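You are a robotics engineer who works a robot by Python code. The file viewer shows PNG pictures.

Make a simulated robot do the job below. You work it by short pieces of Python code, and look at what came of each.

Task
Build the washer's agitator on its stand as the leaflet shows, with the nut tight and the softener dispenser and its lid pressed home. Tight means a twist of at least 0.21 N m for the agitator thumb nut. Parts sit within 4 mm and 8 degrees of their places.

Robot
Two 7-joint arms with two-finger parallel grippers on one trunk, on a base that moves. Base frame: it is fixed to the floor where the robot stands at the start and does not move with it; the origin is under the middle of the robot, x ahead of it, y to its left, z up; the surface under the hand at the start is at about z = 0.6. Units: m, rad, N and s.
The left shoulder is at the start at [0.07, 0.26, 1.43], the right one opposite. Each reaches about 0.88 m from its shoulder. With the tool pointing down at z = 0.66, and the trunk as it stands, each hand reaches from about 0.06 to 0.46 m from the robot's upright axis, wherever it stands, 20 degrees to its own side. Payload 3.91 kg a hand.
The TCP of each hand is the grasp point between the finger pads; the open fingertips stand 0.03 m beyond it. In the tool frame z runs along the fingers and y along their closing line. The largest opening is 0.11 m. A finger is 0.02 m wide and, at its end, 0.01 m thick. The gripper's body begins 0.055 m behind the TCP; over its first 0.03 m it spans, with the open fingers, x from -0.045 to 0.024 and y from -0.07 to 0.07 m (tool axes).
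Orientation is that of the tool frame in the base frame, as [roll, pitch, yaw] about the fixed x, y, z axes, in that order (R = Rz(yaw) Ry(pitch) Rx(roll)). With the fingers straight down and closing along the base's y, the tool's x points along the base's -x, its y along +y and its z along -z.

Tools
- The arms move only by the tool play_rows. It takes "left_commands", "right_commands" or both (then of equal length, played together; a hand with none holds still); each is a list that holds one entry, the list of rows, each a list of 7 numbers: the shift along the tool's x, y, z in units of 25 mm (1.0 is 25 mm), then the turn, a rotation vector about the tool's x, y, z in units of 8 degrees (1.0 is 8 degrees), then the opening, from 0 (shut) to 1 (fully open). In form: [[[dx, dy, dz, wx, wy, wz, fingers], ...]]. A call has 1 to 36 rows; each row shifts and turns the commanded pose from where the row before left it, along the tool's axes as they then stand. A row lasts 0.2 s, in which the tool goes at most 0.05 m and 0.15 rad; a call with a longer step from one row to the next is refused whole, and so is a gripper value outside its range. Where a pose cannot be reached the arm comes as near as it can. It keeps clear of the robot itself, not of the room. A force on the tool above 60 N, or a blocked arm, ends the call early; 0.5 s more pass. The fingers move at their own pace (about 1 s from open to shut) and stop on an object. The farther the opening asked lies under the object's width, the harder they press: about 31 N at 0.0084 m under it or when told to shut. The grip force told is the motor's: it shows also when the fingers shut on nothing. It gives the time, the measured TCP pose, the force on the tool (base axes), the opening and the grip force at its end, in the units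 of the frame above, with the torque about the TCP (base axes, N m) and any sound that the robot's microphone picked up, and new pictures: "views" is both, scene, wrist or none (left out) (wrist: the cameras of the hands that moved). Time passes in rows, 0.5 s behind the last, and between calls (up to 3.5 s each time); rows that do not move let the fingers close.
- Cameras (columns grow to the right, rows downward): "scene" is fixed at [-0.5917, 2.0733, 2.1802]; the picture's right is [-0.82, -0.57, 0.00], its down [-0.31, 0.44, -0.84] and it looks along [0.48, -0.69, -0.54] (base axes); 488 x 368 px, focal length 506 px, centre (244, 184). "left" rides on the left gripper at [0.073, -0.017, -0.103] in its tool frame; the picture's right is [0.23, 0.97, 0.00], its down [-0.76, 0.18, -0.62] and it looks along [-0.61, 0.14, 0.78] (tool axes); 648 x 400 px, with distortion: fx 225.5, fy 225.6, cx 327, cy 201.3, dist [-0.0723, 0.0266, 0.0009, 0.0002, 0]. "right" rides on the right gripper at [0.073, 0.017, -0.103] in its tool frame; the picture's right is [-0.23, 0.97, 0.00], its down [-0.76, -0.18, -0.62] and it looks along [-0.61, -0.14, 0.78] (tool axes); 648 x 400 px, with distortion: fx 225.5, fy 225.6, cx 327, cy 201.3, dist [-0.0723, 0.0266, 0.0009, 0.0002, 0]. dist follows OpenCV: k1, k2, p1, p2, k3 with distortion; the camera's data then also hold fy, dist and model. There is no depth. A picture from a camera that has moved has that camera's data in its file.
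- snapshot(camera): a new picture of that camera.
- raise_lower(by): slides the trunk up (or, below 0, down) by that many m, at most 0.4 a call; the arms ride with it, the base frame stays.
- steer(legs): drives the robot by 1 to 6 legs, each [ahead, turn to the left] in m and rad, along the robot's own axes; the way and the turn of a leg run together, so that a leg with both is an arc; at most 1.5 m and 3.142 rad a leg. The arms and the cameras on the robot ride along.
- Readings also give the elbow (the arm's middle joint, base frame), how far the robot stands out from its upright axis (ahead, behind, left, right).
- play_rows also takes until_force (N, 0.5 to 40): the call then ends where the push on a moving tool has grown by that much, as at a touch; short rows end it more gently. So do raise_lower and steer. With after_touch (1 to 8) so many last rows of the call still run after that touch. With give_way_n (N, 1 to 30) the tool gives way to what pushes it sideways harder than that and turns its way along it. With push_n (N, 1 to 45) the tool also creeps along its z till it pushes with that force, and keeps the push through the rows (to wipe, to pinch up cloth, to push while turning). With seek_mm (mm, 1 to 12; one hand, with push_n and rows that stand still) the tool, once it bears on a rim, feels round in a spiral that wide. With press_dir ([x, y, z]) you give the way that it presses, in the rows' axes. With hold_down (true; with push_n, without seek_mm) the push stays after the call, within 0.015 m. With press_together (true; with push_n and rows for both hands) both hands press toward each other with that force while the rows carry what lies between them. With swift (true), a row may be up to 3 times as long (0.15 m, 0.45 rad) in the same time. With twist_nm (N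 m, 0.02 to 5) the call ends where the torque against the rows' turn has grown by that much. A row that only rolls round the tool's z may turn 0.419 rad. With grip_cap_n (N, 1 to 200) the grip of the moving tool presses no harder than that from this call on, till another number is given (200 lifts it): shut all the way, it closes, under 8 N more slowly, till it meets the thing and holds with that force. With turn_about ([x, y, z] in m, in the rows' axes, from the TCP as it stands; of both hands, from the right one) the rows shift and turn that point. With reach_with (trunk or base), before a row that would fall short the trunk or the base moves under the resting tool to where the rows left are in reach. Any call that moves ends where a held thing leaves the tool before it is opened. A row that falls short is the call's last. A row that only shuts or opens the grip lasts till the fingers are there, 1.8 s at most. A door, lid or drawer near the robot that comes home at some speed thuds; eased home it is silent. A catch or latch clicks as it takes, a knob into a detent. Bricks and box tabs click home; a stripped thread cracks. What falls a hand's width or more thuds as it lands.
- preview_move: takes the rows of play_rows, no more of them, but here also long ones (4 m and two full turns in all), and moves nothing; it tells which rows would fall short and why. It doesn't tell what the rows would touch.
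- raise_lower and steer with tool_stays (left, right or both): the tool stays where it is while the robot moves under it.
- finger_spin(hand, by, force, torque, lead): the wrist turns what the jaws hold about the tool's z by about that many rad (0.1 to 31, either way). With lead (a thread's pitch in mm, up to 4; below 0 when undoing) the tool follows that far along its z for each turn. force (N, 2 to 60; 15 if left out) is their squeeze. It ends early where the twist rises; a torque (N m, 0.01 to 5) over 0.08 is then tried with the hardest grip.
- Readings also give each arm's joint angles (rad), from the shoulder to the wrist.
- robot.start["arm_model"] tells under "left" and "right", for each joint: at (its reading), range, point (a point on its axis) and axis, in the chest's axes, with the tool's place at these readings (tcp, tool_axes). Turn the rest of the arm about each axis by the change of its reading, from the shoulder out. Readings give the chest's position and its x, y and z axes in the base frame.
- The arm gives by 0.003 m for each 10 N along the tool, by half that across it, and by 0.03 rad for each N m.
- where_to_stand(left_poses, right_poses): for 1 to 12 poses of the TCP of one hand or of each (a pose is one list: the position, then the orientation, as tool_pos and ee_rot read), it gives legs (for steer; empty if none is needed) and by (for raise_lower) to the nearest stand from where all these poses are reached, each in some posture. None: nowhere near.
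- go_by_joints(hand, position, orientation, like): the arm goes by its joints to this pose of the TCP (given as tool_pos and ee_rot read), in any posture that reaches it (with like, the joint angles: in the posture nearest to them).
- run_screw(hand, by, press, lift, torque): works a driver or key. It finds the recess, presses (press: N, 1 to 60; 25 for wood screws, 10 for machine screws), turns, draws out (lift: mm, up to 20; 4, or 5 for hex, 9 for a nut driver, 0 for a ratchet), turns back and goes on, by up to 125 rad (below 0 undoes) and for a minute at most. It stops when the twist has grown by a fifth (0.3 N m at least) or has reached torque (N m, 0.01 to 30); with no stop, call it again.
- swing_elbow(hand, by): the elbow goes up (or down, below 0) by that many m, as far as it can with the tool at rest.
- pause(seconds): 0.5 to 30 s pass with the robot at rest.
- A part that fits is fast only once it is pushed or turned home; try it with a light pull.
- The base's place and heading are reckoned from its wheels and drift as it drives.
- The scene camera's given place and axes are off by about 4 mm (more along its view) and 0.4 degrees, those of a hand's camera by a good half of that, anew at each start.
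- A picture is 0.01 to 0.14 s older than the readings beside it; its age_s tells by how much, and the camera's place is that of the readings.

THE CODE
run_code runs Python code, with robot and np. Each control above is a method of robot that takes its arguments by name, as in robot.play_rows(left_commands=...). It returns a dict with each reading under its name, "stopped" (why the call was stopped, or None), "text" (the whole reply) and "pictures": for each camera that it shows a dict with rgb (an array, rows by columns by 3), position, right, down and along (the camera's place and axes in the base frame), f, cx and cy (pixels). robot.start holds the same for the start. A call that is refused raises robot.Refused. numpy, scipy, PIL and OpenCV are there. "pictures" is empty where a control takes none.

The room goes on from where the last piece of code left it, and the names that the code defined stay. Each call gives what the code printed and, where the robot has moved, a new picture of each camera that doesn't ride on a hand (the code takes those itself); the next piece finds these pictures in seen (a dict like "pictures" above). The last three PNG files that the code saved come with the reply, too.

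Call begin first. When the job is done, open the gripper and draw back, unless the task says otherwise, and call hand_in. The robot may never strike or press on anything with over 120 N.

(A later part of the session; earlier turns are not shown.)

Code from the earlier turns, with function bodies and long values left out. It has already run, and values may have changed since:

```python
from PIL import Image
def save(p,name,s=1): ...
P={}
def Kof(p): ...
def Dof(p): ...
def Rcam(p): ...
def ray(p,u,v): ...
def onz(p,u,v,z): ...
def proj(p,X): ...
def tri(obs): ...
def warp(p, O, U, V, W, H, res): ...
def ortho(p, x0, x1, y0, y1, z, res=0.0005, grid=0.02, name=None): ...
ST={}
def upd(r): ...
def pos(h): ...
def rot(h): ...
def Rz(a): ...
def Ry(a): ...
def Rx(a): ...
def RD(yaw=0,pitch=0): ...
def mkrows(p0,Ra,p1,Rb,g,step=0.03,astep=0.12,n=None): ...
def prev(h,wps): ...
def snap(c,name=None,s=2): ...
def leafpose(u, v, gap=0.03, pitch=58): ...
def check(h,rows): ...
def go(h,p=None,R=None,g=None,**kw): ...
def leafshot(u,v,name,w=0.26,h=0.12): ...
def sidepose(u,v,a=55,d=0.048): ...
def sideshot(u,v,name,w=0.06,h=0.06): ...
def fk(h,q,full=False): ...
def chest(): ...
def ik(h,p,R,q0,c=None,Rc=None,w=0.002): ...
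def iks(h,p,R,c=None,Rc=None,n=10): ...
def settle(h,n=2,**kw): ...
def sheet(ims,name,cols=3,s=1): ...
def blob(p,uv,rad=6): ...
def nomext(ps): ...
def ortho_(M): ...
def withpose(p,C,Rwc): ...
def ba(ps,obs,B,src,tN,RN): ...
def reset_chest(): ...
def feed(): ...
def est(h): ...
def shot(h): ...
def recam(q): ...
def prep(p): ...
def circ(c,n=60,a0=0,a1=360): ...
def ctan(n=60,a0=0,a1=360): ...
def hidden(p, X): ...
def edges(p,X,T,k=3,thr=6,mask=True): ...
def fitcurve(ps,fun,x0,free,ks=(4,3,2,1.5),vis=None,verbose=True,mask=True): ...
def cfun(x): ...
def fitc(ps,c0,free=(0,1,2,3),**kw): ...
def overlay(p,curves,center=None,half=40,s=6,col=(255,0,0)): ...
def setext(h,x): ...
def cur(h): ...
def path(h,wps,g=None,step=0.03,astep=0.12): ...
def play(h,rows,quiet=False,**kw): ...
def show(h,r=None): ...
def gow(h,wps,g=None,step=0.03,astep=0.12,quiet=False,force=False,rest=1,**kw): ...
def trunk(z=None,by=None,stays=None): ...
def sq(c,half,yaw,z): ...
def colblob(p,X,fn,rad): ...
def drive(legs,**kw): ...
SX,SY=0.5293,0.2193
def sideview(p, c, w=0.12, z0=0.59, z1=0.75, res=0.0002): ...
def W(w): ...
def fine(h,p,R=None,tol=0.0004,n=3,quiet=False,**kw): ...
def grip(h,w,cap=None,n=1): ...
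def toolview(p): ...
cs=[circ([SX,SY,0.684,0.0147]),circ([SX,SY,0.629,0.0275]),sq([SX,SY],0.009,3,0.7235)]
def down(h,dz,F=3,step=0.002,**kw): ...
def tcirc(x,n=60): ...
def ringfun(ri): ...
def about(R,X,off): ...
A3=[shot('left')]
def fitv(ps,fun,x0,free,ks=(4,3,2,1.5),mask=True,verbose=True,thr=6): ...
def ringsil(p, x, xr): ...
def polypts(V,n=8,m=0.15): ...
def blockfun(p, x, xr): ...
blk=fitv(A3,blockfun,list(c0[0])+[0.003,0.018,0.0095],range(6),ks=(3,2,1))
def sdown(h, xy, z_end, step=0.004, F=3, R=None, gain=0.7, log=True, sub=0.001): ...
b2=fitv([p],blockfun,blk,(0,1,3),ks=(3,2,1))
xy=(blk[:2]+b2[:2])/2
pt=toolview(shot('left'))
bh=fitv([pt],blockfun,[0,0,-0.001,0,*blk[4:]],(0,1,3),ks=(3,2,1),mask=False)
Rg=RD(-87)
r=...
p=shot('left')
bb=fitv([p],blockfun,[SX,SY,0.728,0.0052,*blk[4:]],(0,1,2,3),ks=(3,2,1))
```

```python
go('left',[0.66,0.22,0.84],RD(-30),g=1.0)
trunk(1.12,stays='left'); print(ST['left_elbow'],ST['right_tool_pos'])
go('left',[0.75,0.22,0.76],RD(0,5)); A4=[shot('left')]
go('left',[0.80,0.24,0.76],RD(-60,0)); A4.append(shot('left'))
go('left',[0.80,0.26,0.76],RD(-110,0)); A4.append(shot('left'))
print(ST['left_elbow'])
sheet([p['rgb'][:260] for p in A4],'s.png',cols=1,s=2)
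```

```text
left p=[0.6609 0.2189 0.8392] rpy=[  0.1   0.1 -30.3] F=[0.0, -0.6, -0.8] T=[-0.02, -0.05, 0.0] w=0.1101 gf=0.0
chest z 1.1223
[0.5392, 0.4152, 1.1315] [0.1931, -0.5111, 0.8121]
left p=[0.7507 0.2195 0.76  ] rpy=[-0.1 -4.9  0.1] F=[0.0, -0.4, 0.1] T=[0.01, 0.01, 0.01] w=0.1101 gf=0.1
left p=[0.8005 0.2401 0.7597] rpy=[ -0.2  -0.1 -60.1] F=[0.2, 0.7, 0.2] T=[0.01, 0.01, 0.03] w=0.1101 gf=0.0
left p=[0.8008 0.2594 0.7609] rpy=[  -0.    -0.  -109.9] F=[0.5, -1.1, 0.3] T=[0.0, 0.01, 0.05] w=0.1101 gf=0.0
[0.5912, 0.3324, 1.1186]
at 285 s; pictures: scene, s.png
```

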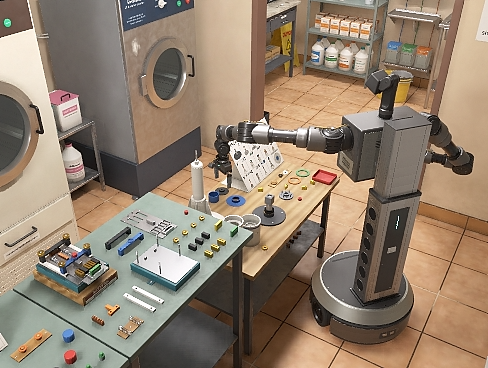

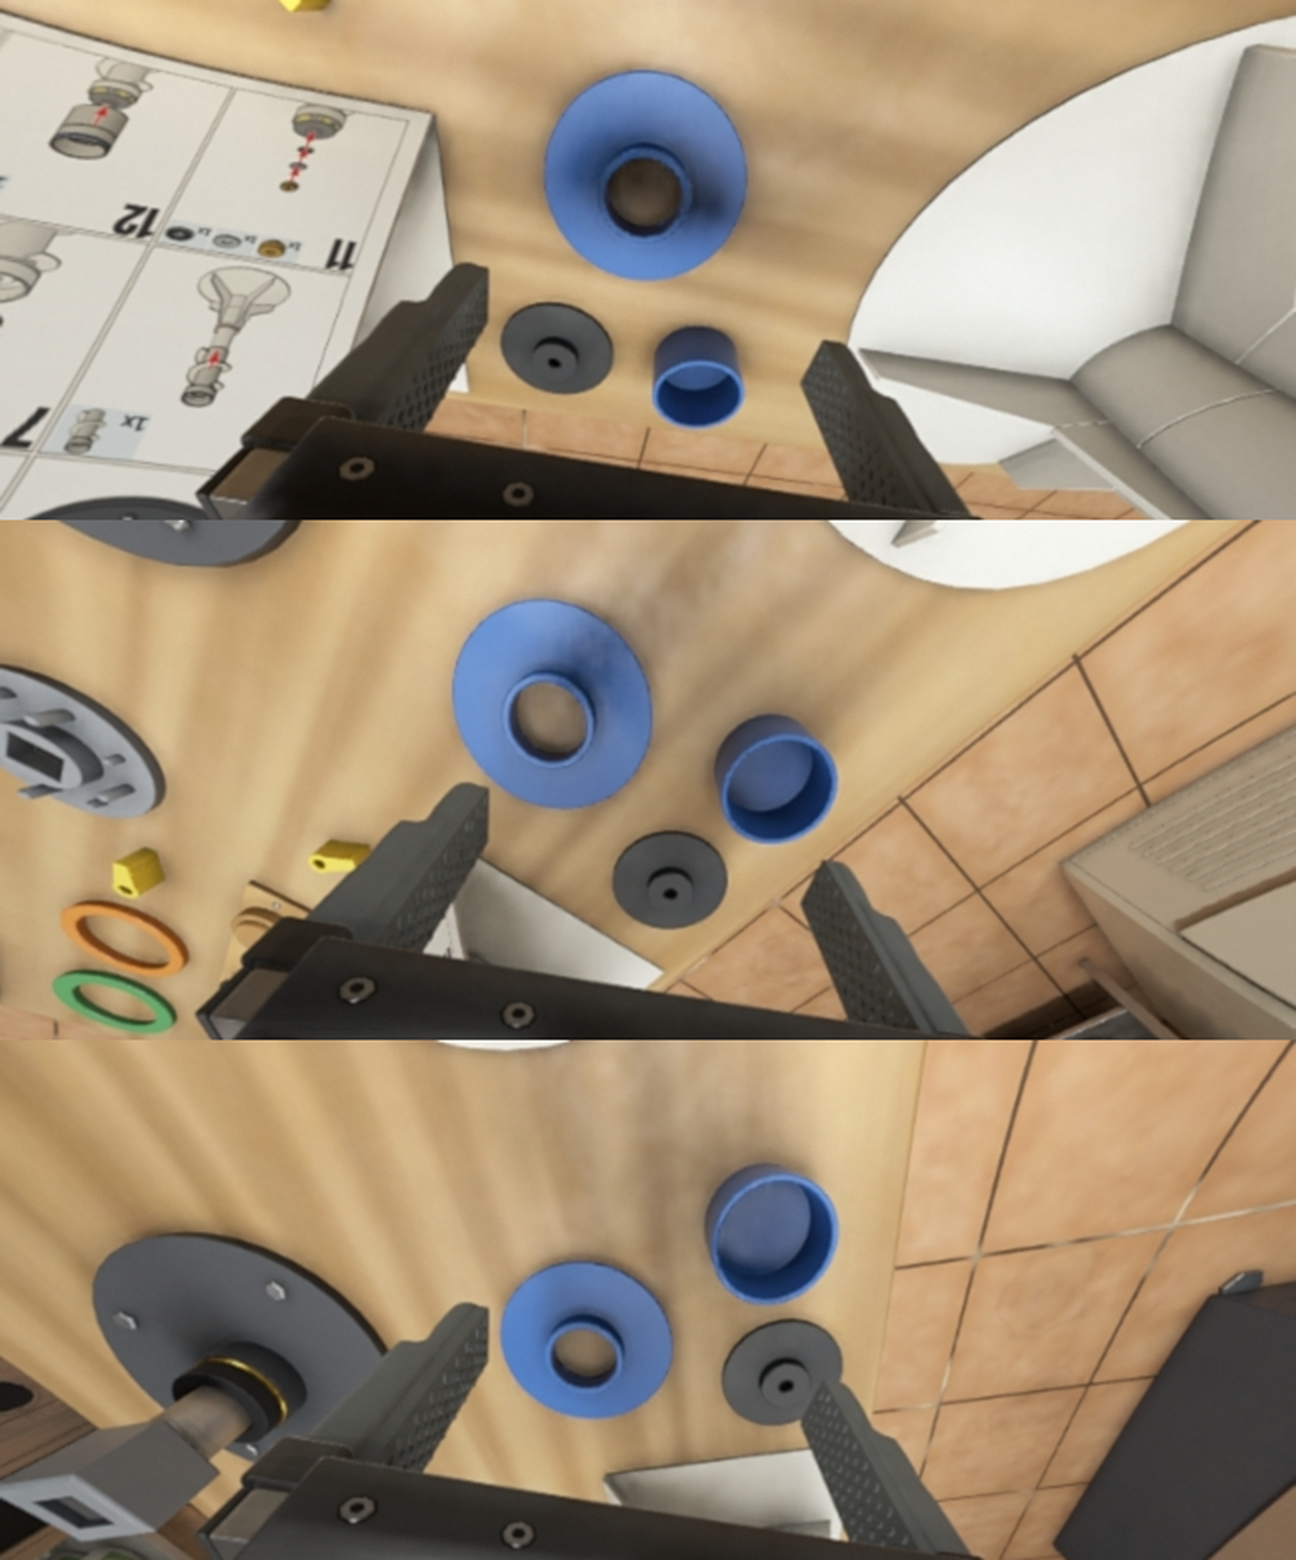

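```python
def T3(ps,uvs): 
    X,e=tri([(p,u/2,(v-520*i)/2) for i,(p,(u,v)) in enumerate(zip(ps,uvs)) if u is not None]); print(X,e); return X
a=T3(A4,[(647,195),(550,720),(585,1355)]); neck=fitc(A4,list(a)+[0.021],ks=(2,1.5,1))
lid=fitv(A4,ringsil,[a[0],a[1],0.606,0.054,-1,0.002],(0,1,2,3),ks=(3,2,1))
a=T3(A4,[(698,394),(779,789),(774,1239)]); cup=fitv(A4,ringsil,[a[0],a[1],a[2],0.027,-1,a[2]-0.6],(0,1,2,3,5),ks=(3,2,1))
a=T3(A4,[(554,362),(670,894),(786,1386)]); caph=a
cap=fitv(A4,ringsil,[a[0],a[1],0.604,0.036,-1,0.004],(0,1,2,3),ks=(3,2,1))
hub=fitc(A4,list(a)+[0.014],ks=(2,1.5,1),free=(0,1,3))
sheet([overlay(p,[circ(neck),ringsil(p,lid,lid)[0]],half=60,s=4) for p in A4]+[overlay(p,[ringsil(p,cup,cup)[0]],half=40,s=6) for p in A4]+[overlay(p,[ringsil(p,cap,cap)[0],circ(hub)],half=40,s=6) for p in A4],'s.png')
```

```text
[0.7506 0.2109 0.6158] [0.001, 0.0005, 0.001]
fit [0.7505 0.2124 0.6204 0.0219] n 153 med 0.3 inl 0.68
fit [ 0.7503  0.2098  0.6059  0.0539 -1.      0.002 ] n 171 med 0.18 inl 0.78
[0.8586 0.2709 0.6369] [0.0003, 0.0005, 0.0002]
fit [ 0.8575  0.27    0.6409  0.0271 -1.      0.0464] n 146 med 0.14 inl 0.75
[0.8743 0.1731 0.615 ] [0.001, 0.0006, 0.001]
fit [ 0.8742  0.1731  0.6031  0.0397 -1.      0.004 ] n 167 med 0.15 inl 0.86
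fit [0.8731 0.1736 0.615  0.0151] n 109 med 0.31 inl 0.64
at 285 s; pictures: s.png
```

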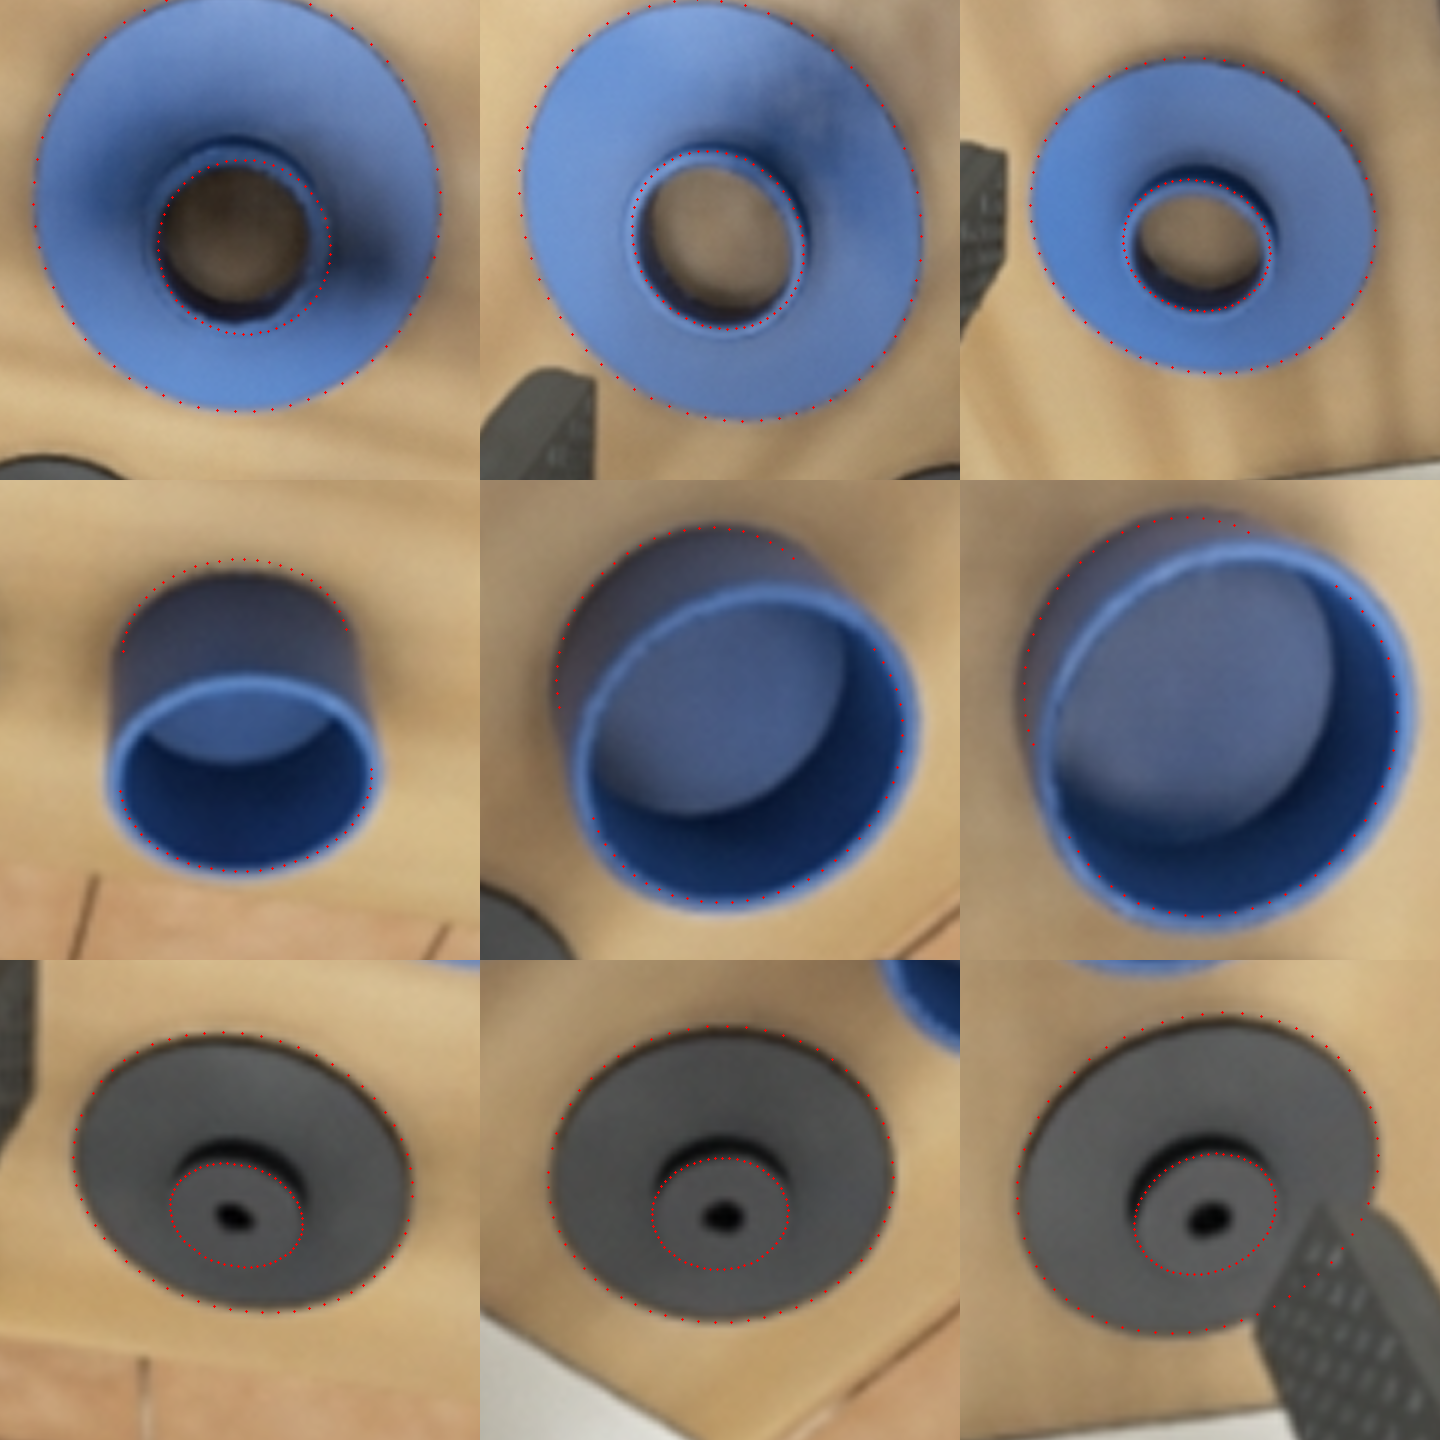

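```python
def setdown(h,xy,ztouch,R,w,up=0.08,F=3):
    go(h,[xy[0],xy[1],ztouch+0.03],R,quiet=True)
    fine(h,[xy[0],xy[1],ztouch+0.006],R,tol=0.0008,quiet=True,step=0.01)
    r=down(h,0.009,F,0.001,quiet=True); show(h)
    grip(h,w); go(h,cur(h)[0]+[0,0,up],None,step=0.015,quiet=True)
def pickat(h,xy,z,R,w,cap,up=0.08,zapp=0.04):
    go(h,[xy[0],xy[1],z+zapp],R,g=W(w),quiet=True,rest=2)
    fine(h,[xy[0],xy[1],z+0.025],R,tol=0.0008,quiet=True)
    r=go(h,[xy[0],xy[1],z+0.002],R,step=0.004,until_force=4,rest=0,quiet=True)
    assert not r['stopped']
    fine(h,[xy[0],xy[1],z],R,tol=0.0006)
    grip(h,0,cap=cap); zg=est(h)[0][2]
    if up: go(h,cur(h)[0]+[0,0,up],None,step=0.015)
    return zg
Rg=RD(-90)
zg=pickat('left',[0.7503,0.21],0.6385,Rg,0.07,15,up=0.14,zapp=0.08)
pt=toolview(shot('left')); lh=fitv([pt],ringsil,[0,0,0.606-zg,0.054,-1,0.002],(0,1),ks=(3,2,1),mask=True)
gow('left',[([0.62,0.08,0.79],None),([0.418,0.045,0.75],None)])
p=shot('left')
sheet([pt['rgb'][:260],p['rgb'][:260]],'s.png',cols=1,s=2)
```

```text
left p=[0.7502 0.2095 0.6384] rpy=[  0.    0.1 -89.9] F=[0.2, -0.6, 0.0] T=[-0.03, 0.02, -0.02] w=0.0699 gf=0.0
left p=[0.7502 0.2091 0.638 ] rpy=[ -0.   0. -90.] F=[-0.2, -0.2, 0.2] T=[0.02, 0.01, -0.01] w=0.0473 gf=15.1
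left p=[0.7511 0.2108 0.7776] rpy=[  0.    0.  -89.9] F=[-0.1, 0.2, -1.1] T=[0.02, 0.0, 0.03] w=0.0473 gf=15.0
fit [-0.0012 -0.0002 -0.032   0.054  -1.      0.002 ] n 40 med 0.2 inl 0.75
Traceback (most recent call last):
  File "code51", line 19, in <module>
    gow('left',[([0.62,0.08,0.79],None),([0.418,0.045,0.75],None)])
    ~~~^^^^^^^^^^^^^^^^^^^^^^^^^^^^^^^^^^^^^^^^^^^^^^^^^^^^^^^^^^^^
  File "code25", line 40, in gow
    if not ok: raise RuntimeError(t)
               ^^^^^^^^^^^^^^^^^^^^^
RuntimeError: left hand would fall short: row 14 (row 14: joint 3, 4 at its end (1 is at the shoulder); short by 0.015 m and 0.0 rad; the last pose is in reach with the trunk moved by 0.05 m; with reach_with the robot looks for a place from which the rows are in reach)
at 295 s; pictures: scene
```

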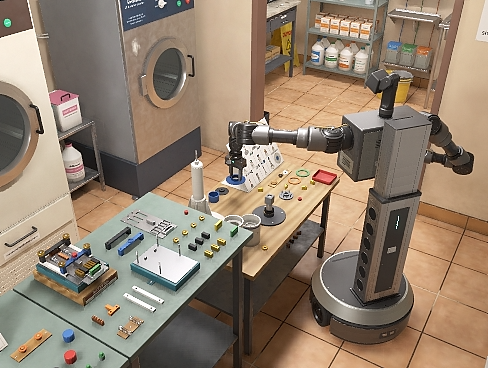

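```python
go('left',[0.62,0.08,0.79],None,quiet=True)
trunk(1.26,stays='left')
go('left',[0.418,0.045,0.75],None)
p=shot('left')
Image.fromarray(overlay(p,[circ([0.418,0.045,0.6,0.054])],half=150,s=3)).save('s.png')
```

```text
chest z 1.2609
left p=[0.4204 0.0454 0.7515] rpy=[  0.    0.1 -89.9] F=[0.4, -0.8, -0.9] T=[0.0, -0.03, 0.0] w=0.0473 gf=14.8
at 301 s; pictures: scene, s.png
```

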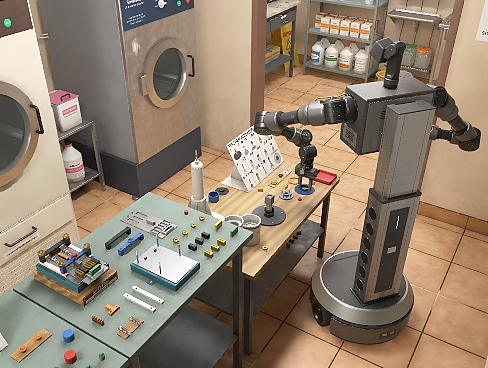

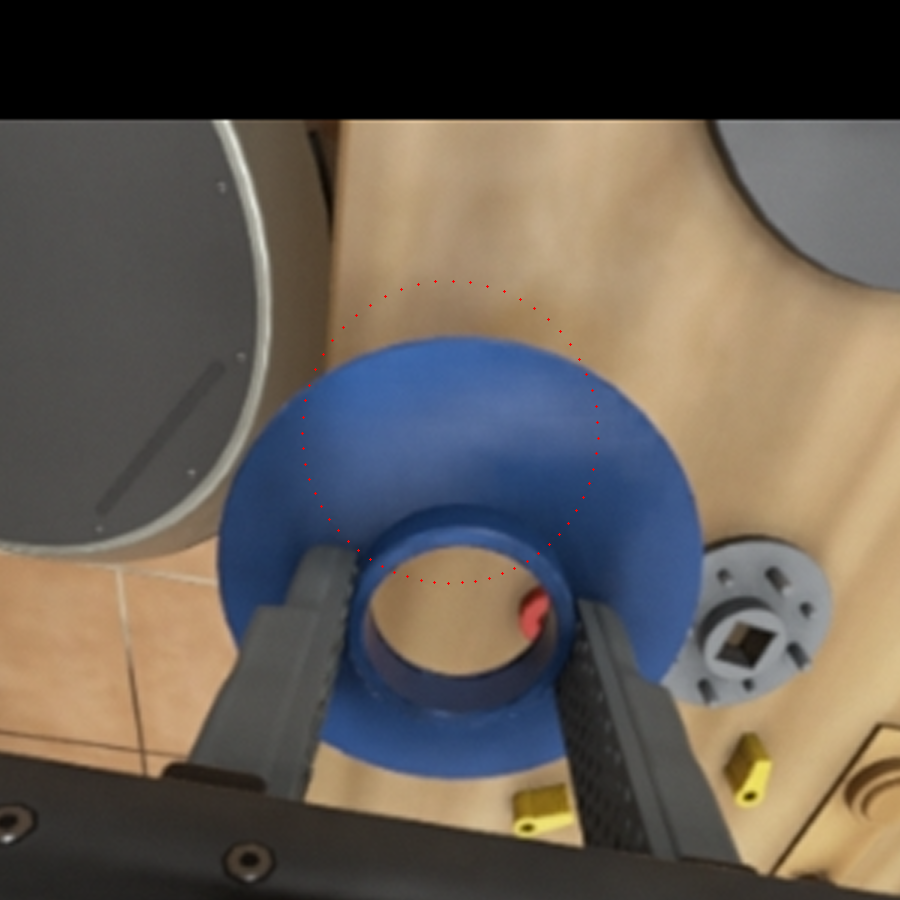

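```python
a=T3(A3,[(788,126),(401,603),(400,1171)]); spc=fitv(A3,ringsil,[a[0],a[1],0.609,0.012,0.0045,0.009],range(6),ks=(2,1.5,1))
LIDP=np.array([0.419,0.041]); print(np.linalg.norm(LIDP-spc[:2])-0.054-spc[3])
assert np.linalg.norm(LIDP-spc[:2])-0.054-spc[3]>0.004
setdown('left',LIDP,zg,Rg,0.07,up=0.14)
go('left',[0.62,0.10,0.80],None,g=W(0.08),quiet=True)
trunk(1.06,stays='left')
go('left',[0.80,0.27,0.77],Rg,quiet=True)
zg=pickat('left',[0.858,0.2705],0.645,Rg,0.08,12,up=0.14,zapp=0.06)
save(shot('left'),'a.png',2)
```

```text
[ 0.472  -0.0095  0.6097] [0.0001, 0.0001, 0.0001]
fit [ 0.4718 -0.0096  0.611   0.0119  0.0047  0.0111] n 317 med 0.14 inl 0.87
0.007264059581844054
left p=[0.4178 0.0418 0.638 ] rpy=[ -0.1  -0.1 -90.2] F=[0.4, 0.1, 0.4] T=[0.01, -0.03, 0.02] w=0.0473 gf=15.0 STOP:stopped in row 7 (left hand): the force on the tool changed by as much as was asked; the commanded pose now lies on the row's line, as far along as the tool got | stopped in row 7 (left hand): the force on the tool changed by as much as was asked; the commanded pose now lies on the row's line, as far along as the tool got
left p=[0.4178 0.0418 0.638 ] rpy=[ -0.1  -0.1 -90.2] F=[0.4, 0.1, 0.4] T=[0.01, -0.03, 0.02] w=0.0473 gf=15.0
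left p=[0.4183 0.042  0.6378] rpy=[ -0.1  -0.1 -90.1] F=[0.2, 0.1, 0.2] T=[0.03, -0.02, -0.01] w=0.0702 gf=0.2
chest z 1.0619
left p=[0.8576 0.2708 0.6452] rpy=[  0.    0.2 -89.9] F=[-0.9, 0.5, 0.0] T=[0.01, 0.0, 0.0] w=0.0804 gf=0.0
left p=[0.8579 0.27   0.6441] rpy=[  0.    0.2 -89.9] F=[0.3, -0.1, -0.4] T=[0.0, 0.03, -0.02] w=0.0596 gf=11.2
left p=[0.8579 0.2708 0.7856] rpy=[  0.    0.1 -89.9] F=[0.3, 0.0, -0.3] T=[0.0, -0.04, 0.01] w=0.0596 gf=10.6
at 329 s; pictures: scene, a.png
```

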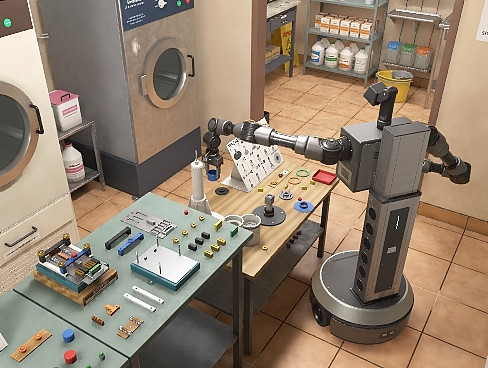

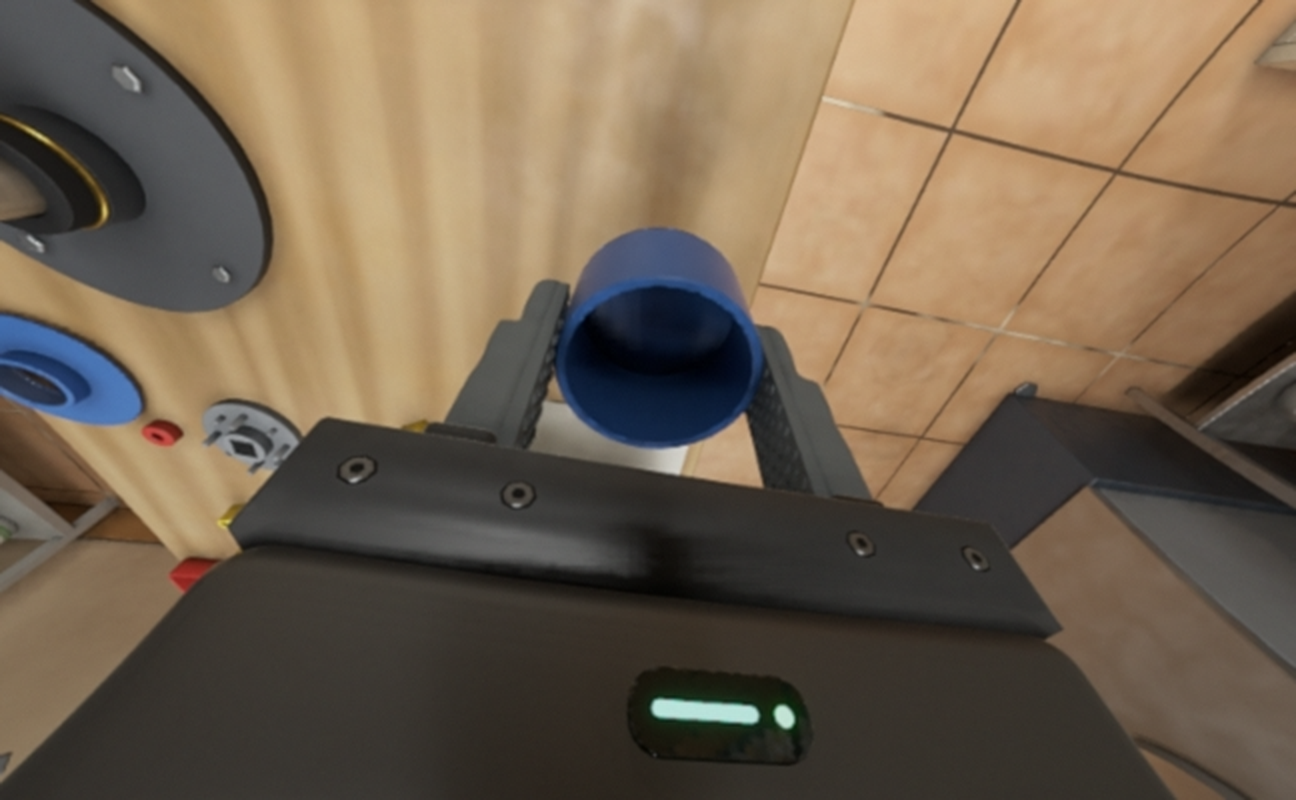

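```python
gow('left',[([0.70,0.22,0.81],None),([0.62,0.05,0.80],None)],quiet=True)
trunk(1.24,stays='left')
go('left',[0.418,-0.158,0.75],None,quiet=True)
p=shot('left')
setdown('left',[0.418,-0.158],zg,Rg,0.075,up=0.14)
go('left',[0.62,0.10,0.80],None,g=W(0.05),quiet=True)
trunk(1.04,stays='left')
Rt=RD(-90,12)
gow('left',[([0.72,0.24,0.78],Rt),([0.86,0.22,0.72],Rt)])
p2=shot('left'); print(ST['left_joint angles'])
sheet([p['rgb'][:260],p2['rgb'][:260]],'s.png',cols=1,s=2)
prev('left',[(about(Rt,[0.874,0.1733,0.607],[0,0,0.03]),Rt)])
```

```text
chest z 1.2401
left p=[ 0.4188 -0.1591  0.6447] rpy=[ -0.1   0.3 -89.8] F=[0.0, -0.4, 0.5] T=[0.0, 0.03, 0.01] w=0.0596 gf=10.8 STOP:stopped in row 8 (left hand): the force on the tool changed by as much as was asked; the commanded pose now lies on the row's line, as far along as the tool got | stopped in row 8 (left hand): the force on the tool changed by as much as was asked; the commanded pose now lies on the row's line, as far along as the tool got
left p=[ 0.4188 -0.1591  0.6447] rpy=[ -0.1   0.3 -89.8] F=[0.0, -0.4, 0.5] T=[0.0, 0.03, 0.01] w=0.0596 gf=10.8
left p=[ 0.4183 -0.1576  0.6444] rpy=[ -0.1   0.4 -89.8] F=[-0.8, -0.2, 0.2] T=[-0.01, -0.01, -0.01] w=0.0756 gf=0.2
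chest z 1.04
left p=[0.8592 0.2206 0.7186] rpy=[  0.  -11.9 -90. ] F=[-0.1, 0.2, 0.2] T=[0.0, 0.03, 0.0] w=0.0506 gf=0.0
[1.637, 0.946, -2.218, 0.73, -1.059, 0.639, 0.539]
every row is in reach
at 356 s; pictures: scene, s.png
```

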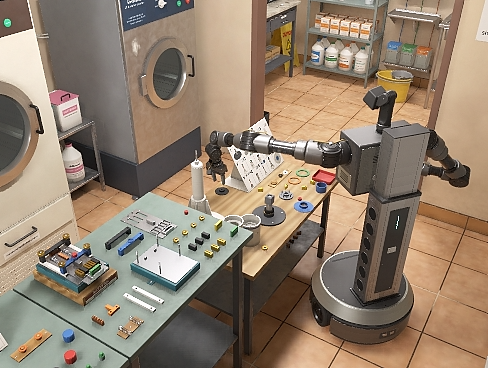

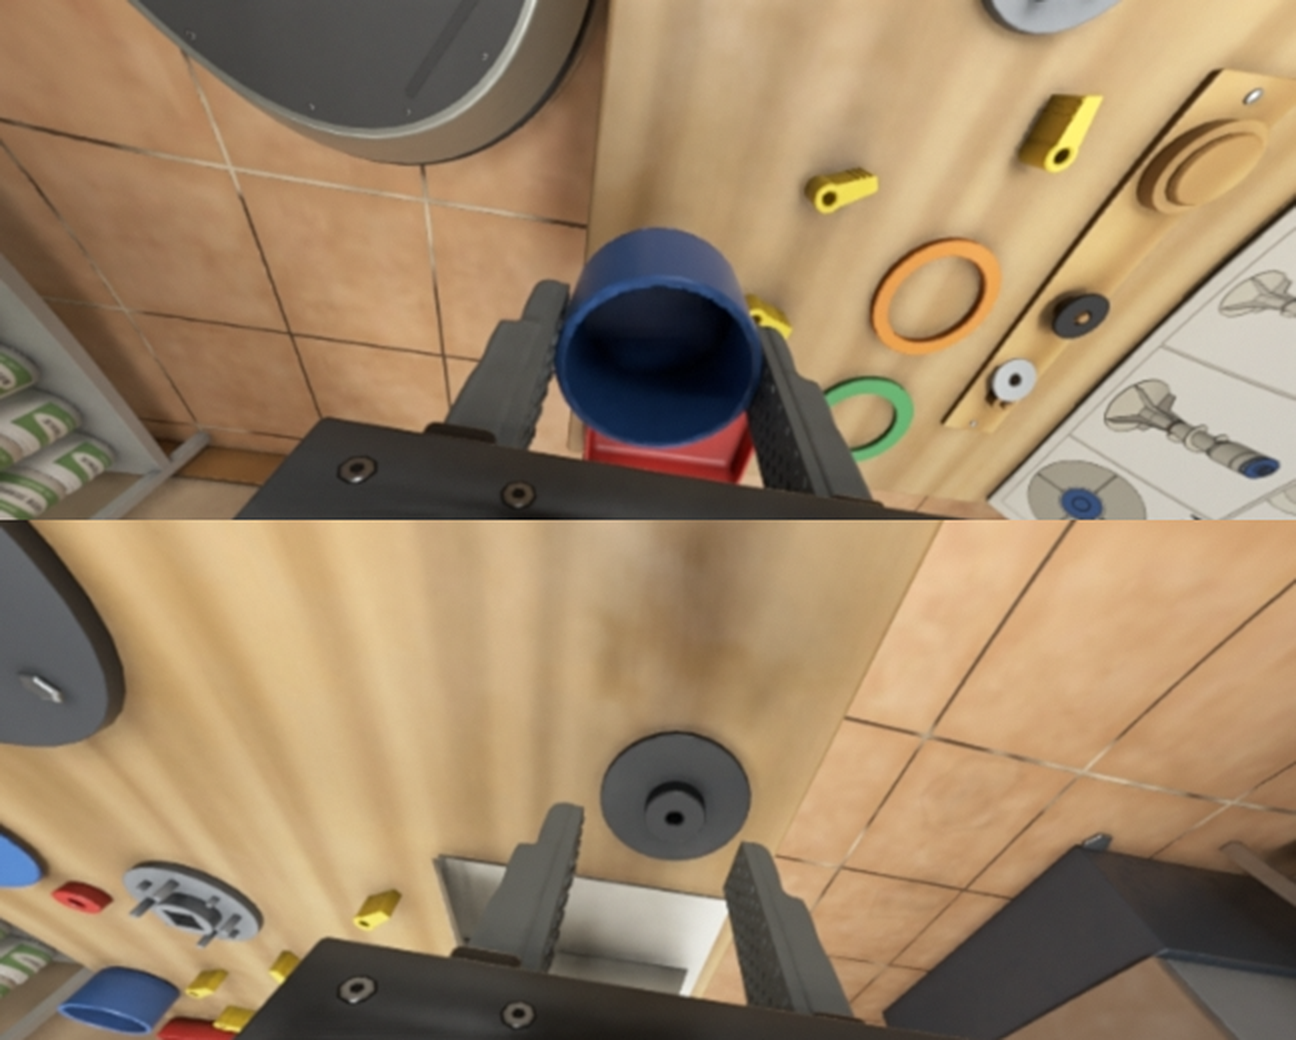

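```python
c2=fitv([p2],ringsil,cap,(0,1),ks=(3,2,1))
tp=about(Rt,[c2[0],c2[1],0.6078],[0,0,0.03]); print(tp)
zg=pickat('left',tp[:2],tp[2],Rt,0.05,15,up=0.06,zapp=0.06)
p=shot('left')
gow('left',[([0.84,0.23,0.76],None),([0.70,0.22,0.81],None),([0.62,0.05,0.80],None)],quiet=True)
trunk(1.24,stays='left')
tq=about(Rt,[0.419,-0.072,0.6078],[0,0,0.03])
go('left',[tq[0],tq[1],0.73],None,quiet=True)
p3=shot('left')
sheet([p['rgb'][:260],p3['rgb'][:260]],'s.png',cols=1,s=2)
```

```text
fit [ 0.8739  0.1734  0.6031  0.0397 -1.      0.004 ] n 58 med 0.11 inl 0.98
[0.8739 0.1796 0.6371]
left p=[0.8741 0.1796 0.6371] rpy=[  0.1 -11.8 -90. ] F=[0.1, -0.2, 0.2] T=[-0.01, 0.0, -0.02] w=0.0506 gf=0.0
left p=[0.8741 0.1802 0.6372] rpy=[ -0.1 -12.4 -89.9] F=[0.1, -0.1, 0.9] T=[0.04, -0.02, -0.04] w=0.0301 gf=13.4
left p=[0.8735 0.1799 0.6983] rpy=[ -0.1 -12.3 -89.9] F=[0.4, 0.9, -0.8] T=[-0.03, -0.02, 0.0] w=0.0301 gf=14.0
chest z 1.2408
at 374 s; pictures: scene, s.png
```

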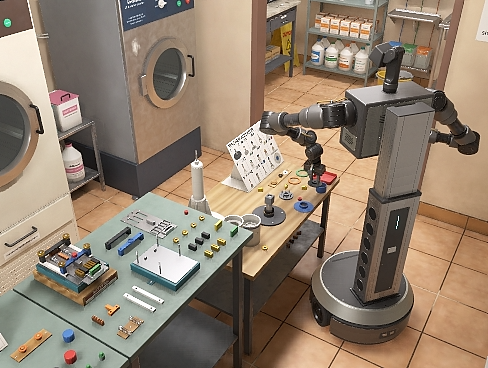

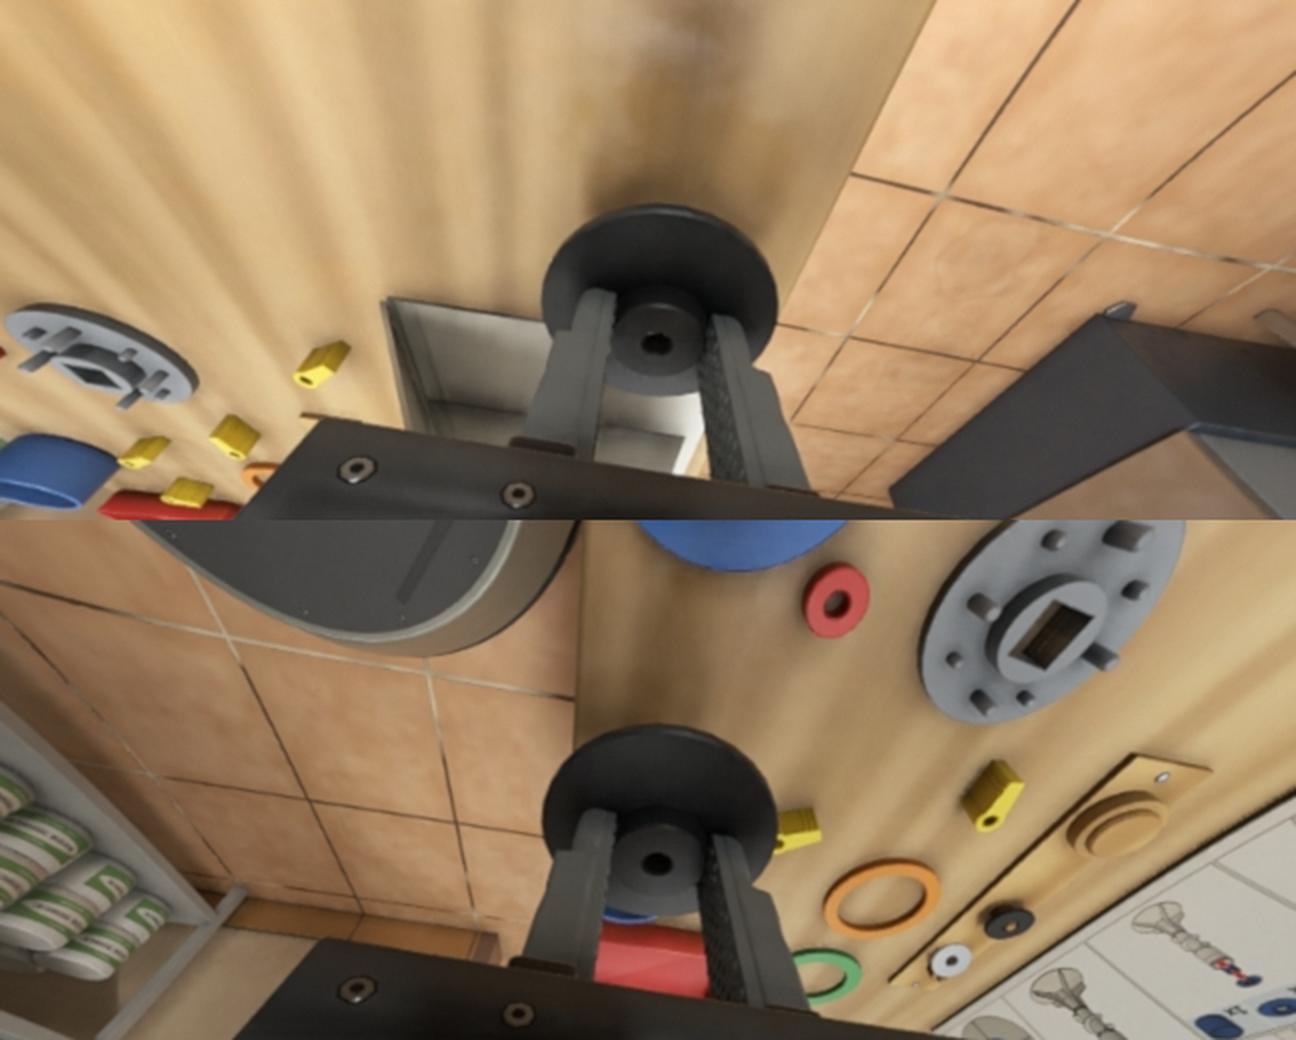

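```python
setdown('left',tq[:2],zg,Rt,0.05,up=0.14)
go('left',[0.45,0.0,0.80],RD(-90),g=1.0,quiet=True); A5=[shot('left')]
go('left',[0.58,0.12,0.88],RD(-45,10),quiet=True)
trunk(1.40,stays='left')
print(ST['left_joint angles'],ST['left_elbow'])
prev('left',[([0.62,0.30,1.02],RD(10,25))])
prev('left',[([0.62,0.30,1.02],RD(10,25)),([0.68,0.40,1.10],RD(20,15))])
save(A5[0],'a.png',2)
```

```text
left p=[ 0.4202 -0.0648  0.637 ] rpy=[  0.  -12.3 -89.8] F=[0.5, 0.7, 0.3] T=[-0.02, 0.0, -0.03] w=0.0301 gf=13.0 STOP:stopped in row 8 (left hand): the force on the tool changed by as much as was asked; the commanded pose now lies on the row's line, as far along as the tool got | stopped in row 8 (left hand): the force on the tool changed by as much as was asked; the commanded pose now lies on the row's line, as far along as the tool got
left p=[ 0.4202 -0.0648  0.637 ] rpy=[  0.  -12.3 -89.8] F=[0.5, 0.7, 0.3] T=[-0.02, 0.0, -0.03] w=0.0301 gf=13.0
left p=[ 0.4202 -0.0649  0.637 ] rpy=[  0.  -12.3 -89.8] F=[-0.7, -0.4, -0.8] T=[0.0, 0.01, -0.02] w=0.0502 gf=0.0
chest z 1.4008
[1.211, 1.042, -2.175, 1.878, -0.546, -0.501, 2.026] [0.5841, 0.3154, 1.309]
every row is in reach
every row is in reach
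at 387 s; pictures: scene, a.png
```

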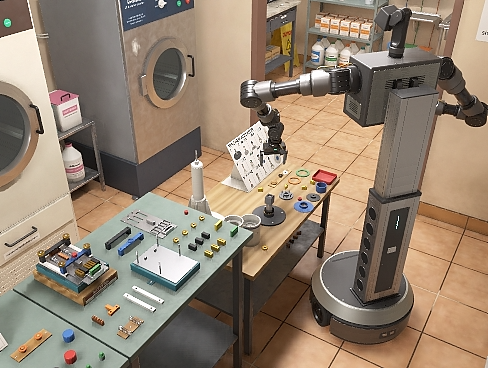

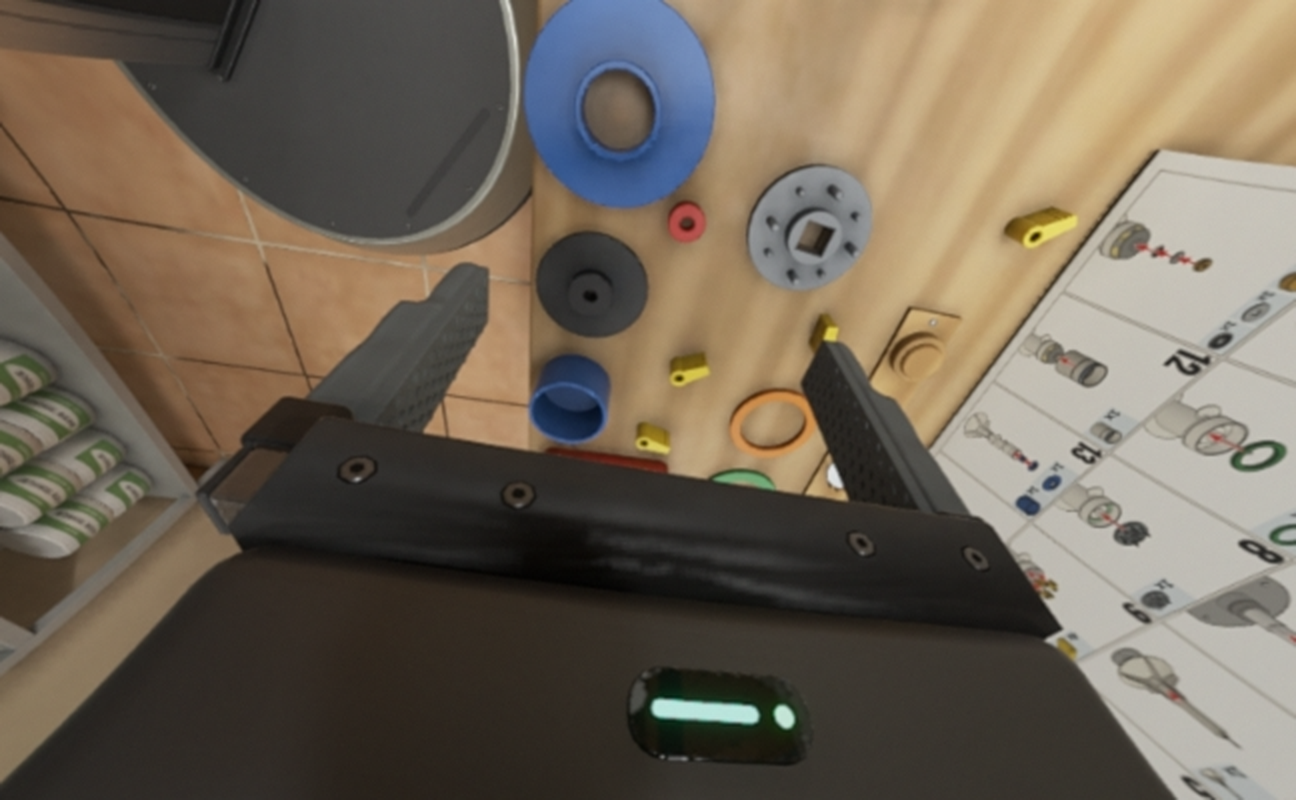

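```python
print(tri([(P['sv1'],869/2,358/2),(P['ls1'],1072/2,246/2),(P['scene'],391/2,299/2)]))
go('left',[0.60,0.28,1.02],RD(20,30)); A6=[shot('left')]
go('left',[0.60,0.42,1.13],RD(10,10)); A6.append(shot('left'))
sheet([p['rgb'][:300] for p in A6],'s.png',cols=1,s=2)
```

```text
(array([0.7624, 0.5125, 1.0518]), [0.0028, 0.0017, 0.0037])
Traceback (most recent call last):
  File "code57", line 3, in <module>
    go('left',[0.60,0.28,1.02],RD(20,30)); A6=[shot('left')]
    ~~^^^^^^^^^^^^^^^^^^^^^^^^^^^^^^^^^^^
  File "code7", line 11, in go
    def go(h,p=None,R=None,g=None,**kw): return gow(h,[(p,R)],g,**kw)
                                                ~~~^^^^^^^^^^^^^^^^^^
  File "code25", line 40, in gow
    if not ok: raise RuntimeError(t)
               ^^^^^^^^^^^^^^^^^^^^^
RuntimeError: left hand would fall short: row 10 (row 10: joint 7 at its end (1 is at the shoulder); short by 0.022 m and 0.122 rad; another posture of the arm reaches the last pose; with reach_with the robot looks for a place from which the rows are in reach)
at 387 s; pictures: scene
```

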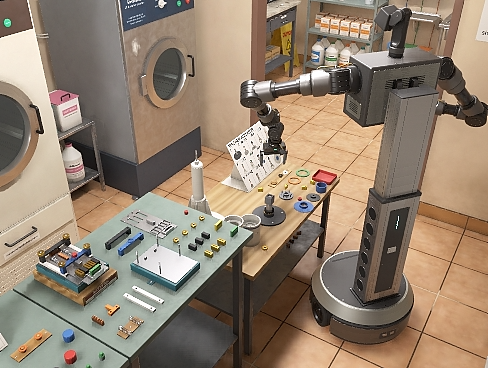

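```python
go('left',[0.60,0.36,1.05],RD(0,20)); A6=[shot('left')]
go('left',[0.62,0.42,1.15],RD(-20,10),quiet=True)
go('left',[0.72,0.50,1.12],RD(-20,0)); A6.append(shot('left'))
go('left',[0.755,0.51,1.12],RD(-110,0)); A6.append(shot('left'))
print(ST['left_joint angles'],ST['left_elbow'])
sheet([p['rgb'][:260] for p in A6],'s.png',cols=1,s=2)
```

```text
left p=[0.5998 0.3605 1.0513] rpy=[  0.1 -20.2  -0.2] F=[0.4, 0.4, -0.3] T=[0.01, -0.01, 0.01] w=0.1101 gf=0.0
left p=[0.7211 0.4999 1.121 ] rpy=[  0.1  -0.1 -20.1] F=[0.0, -0.5, -0.1] T=[0.04, 0.01, 0.01] w=0.1101 gf=0.1
left p=[0.7552 0.509  1.1217] rpy=[  -0.   -0. -110.] F=[-0.4, 0.4, 0.7] T=[0.03, 0.02, -0.04] w=0.1101 gf=0.0
[-0.634, 1.904, -0.293, 1.011, -0.813, 0.696, 0.054] [0.529, 0.412, 1.4733]
at 397 s; pictures: scene, s.png
```

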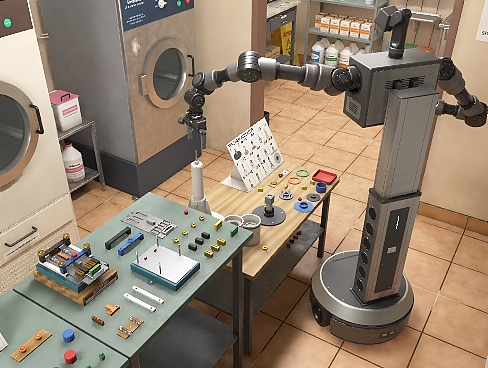

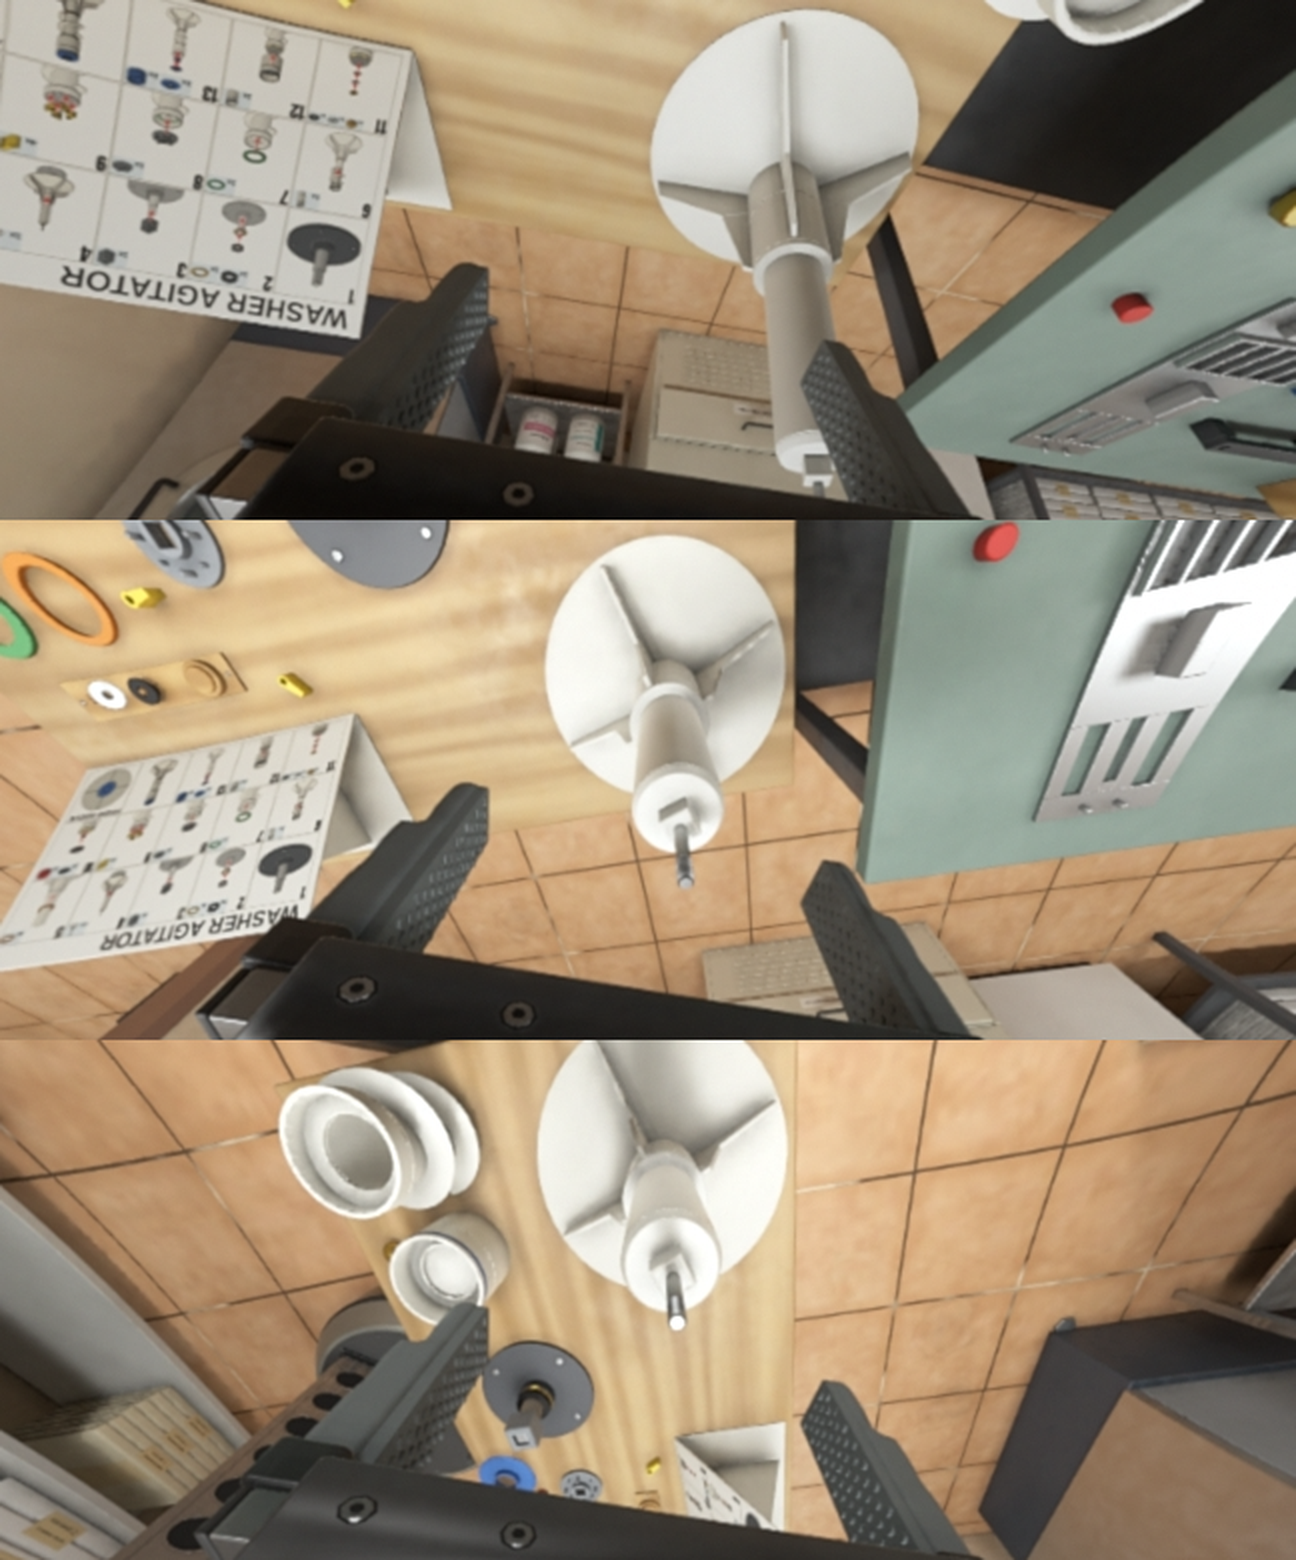

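```python
tip=T3(A6,[(None,None),(685,881),(677,1322)])
a=T3(A6,[(None,None),(678,811),(671,1264)])
sk=fitc(A6+[P['sv3']],[tip[0],tip[1],0.603,0.149],ks=(5,3,2,1))
pt_=fitc(A6,[tip[0],tip[1],a[2],0.027],ks=(3,2,1))
v=[T3(A6,[(785,24),(605,567),(None,None)]),T3(A6,[(908,155),(772,626),(None,None)]),T3(A6,[(659,183),(572,745),(None,None)]),T3(A6,[(None,None),(None,None),(None,None)]) if 0 else None]
for x in v[:3]: print(np.degrees(np.arctan2(*(x-sk[:3])[1::-1])),np.linalg.norm((x-sk[:3])[:2]))
sheet([overlay(p,[circ(sk),circ(pt_)],center=[tip[0],tip[1],0.85],half=100,s=3) for p in A6],'s.png')
sheet([sideview(p,tip,w=0.16,z0=0.75,z1=1.07,res=0.0003) for p in [P['sv1'],P['ls1'],A6[0]]],'s2.png')
```

```text
[0.7626 0.5073 1.0501] [0.0006, 0.0006]
[0.7627 0.5077 0.9752] [0.0005, 0.0005]
fit [0.7635 0.5087 0.6052 0.1492] n 170 med 0.18 inl 0.72
fit [0.7626 0.5074 0.9801 0.0252] n 135 med 0.21 inl 0.8
[0.6345 0.4577 0.6044] [0.0009, 0.0009]
[0.7121 0.6424 0.6086] [0.0024, 0.0024]
[0.8197 0.3789 0.6107] [0.0011, 0.0011]
-158.45410600033537 0.13875329196943292
111.00750920808896 0.14330138859973068
-66.58495770154472 0.141445399623364
at 397 s; pictures: s.png, s2.png
```

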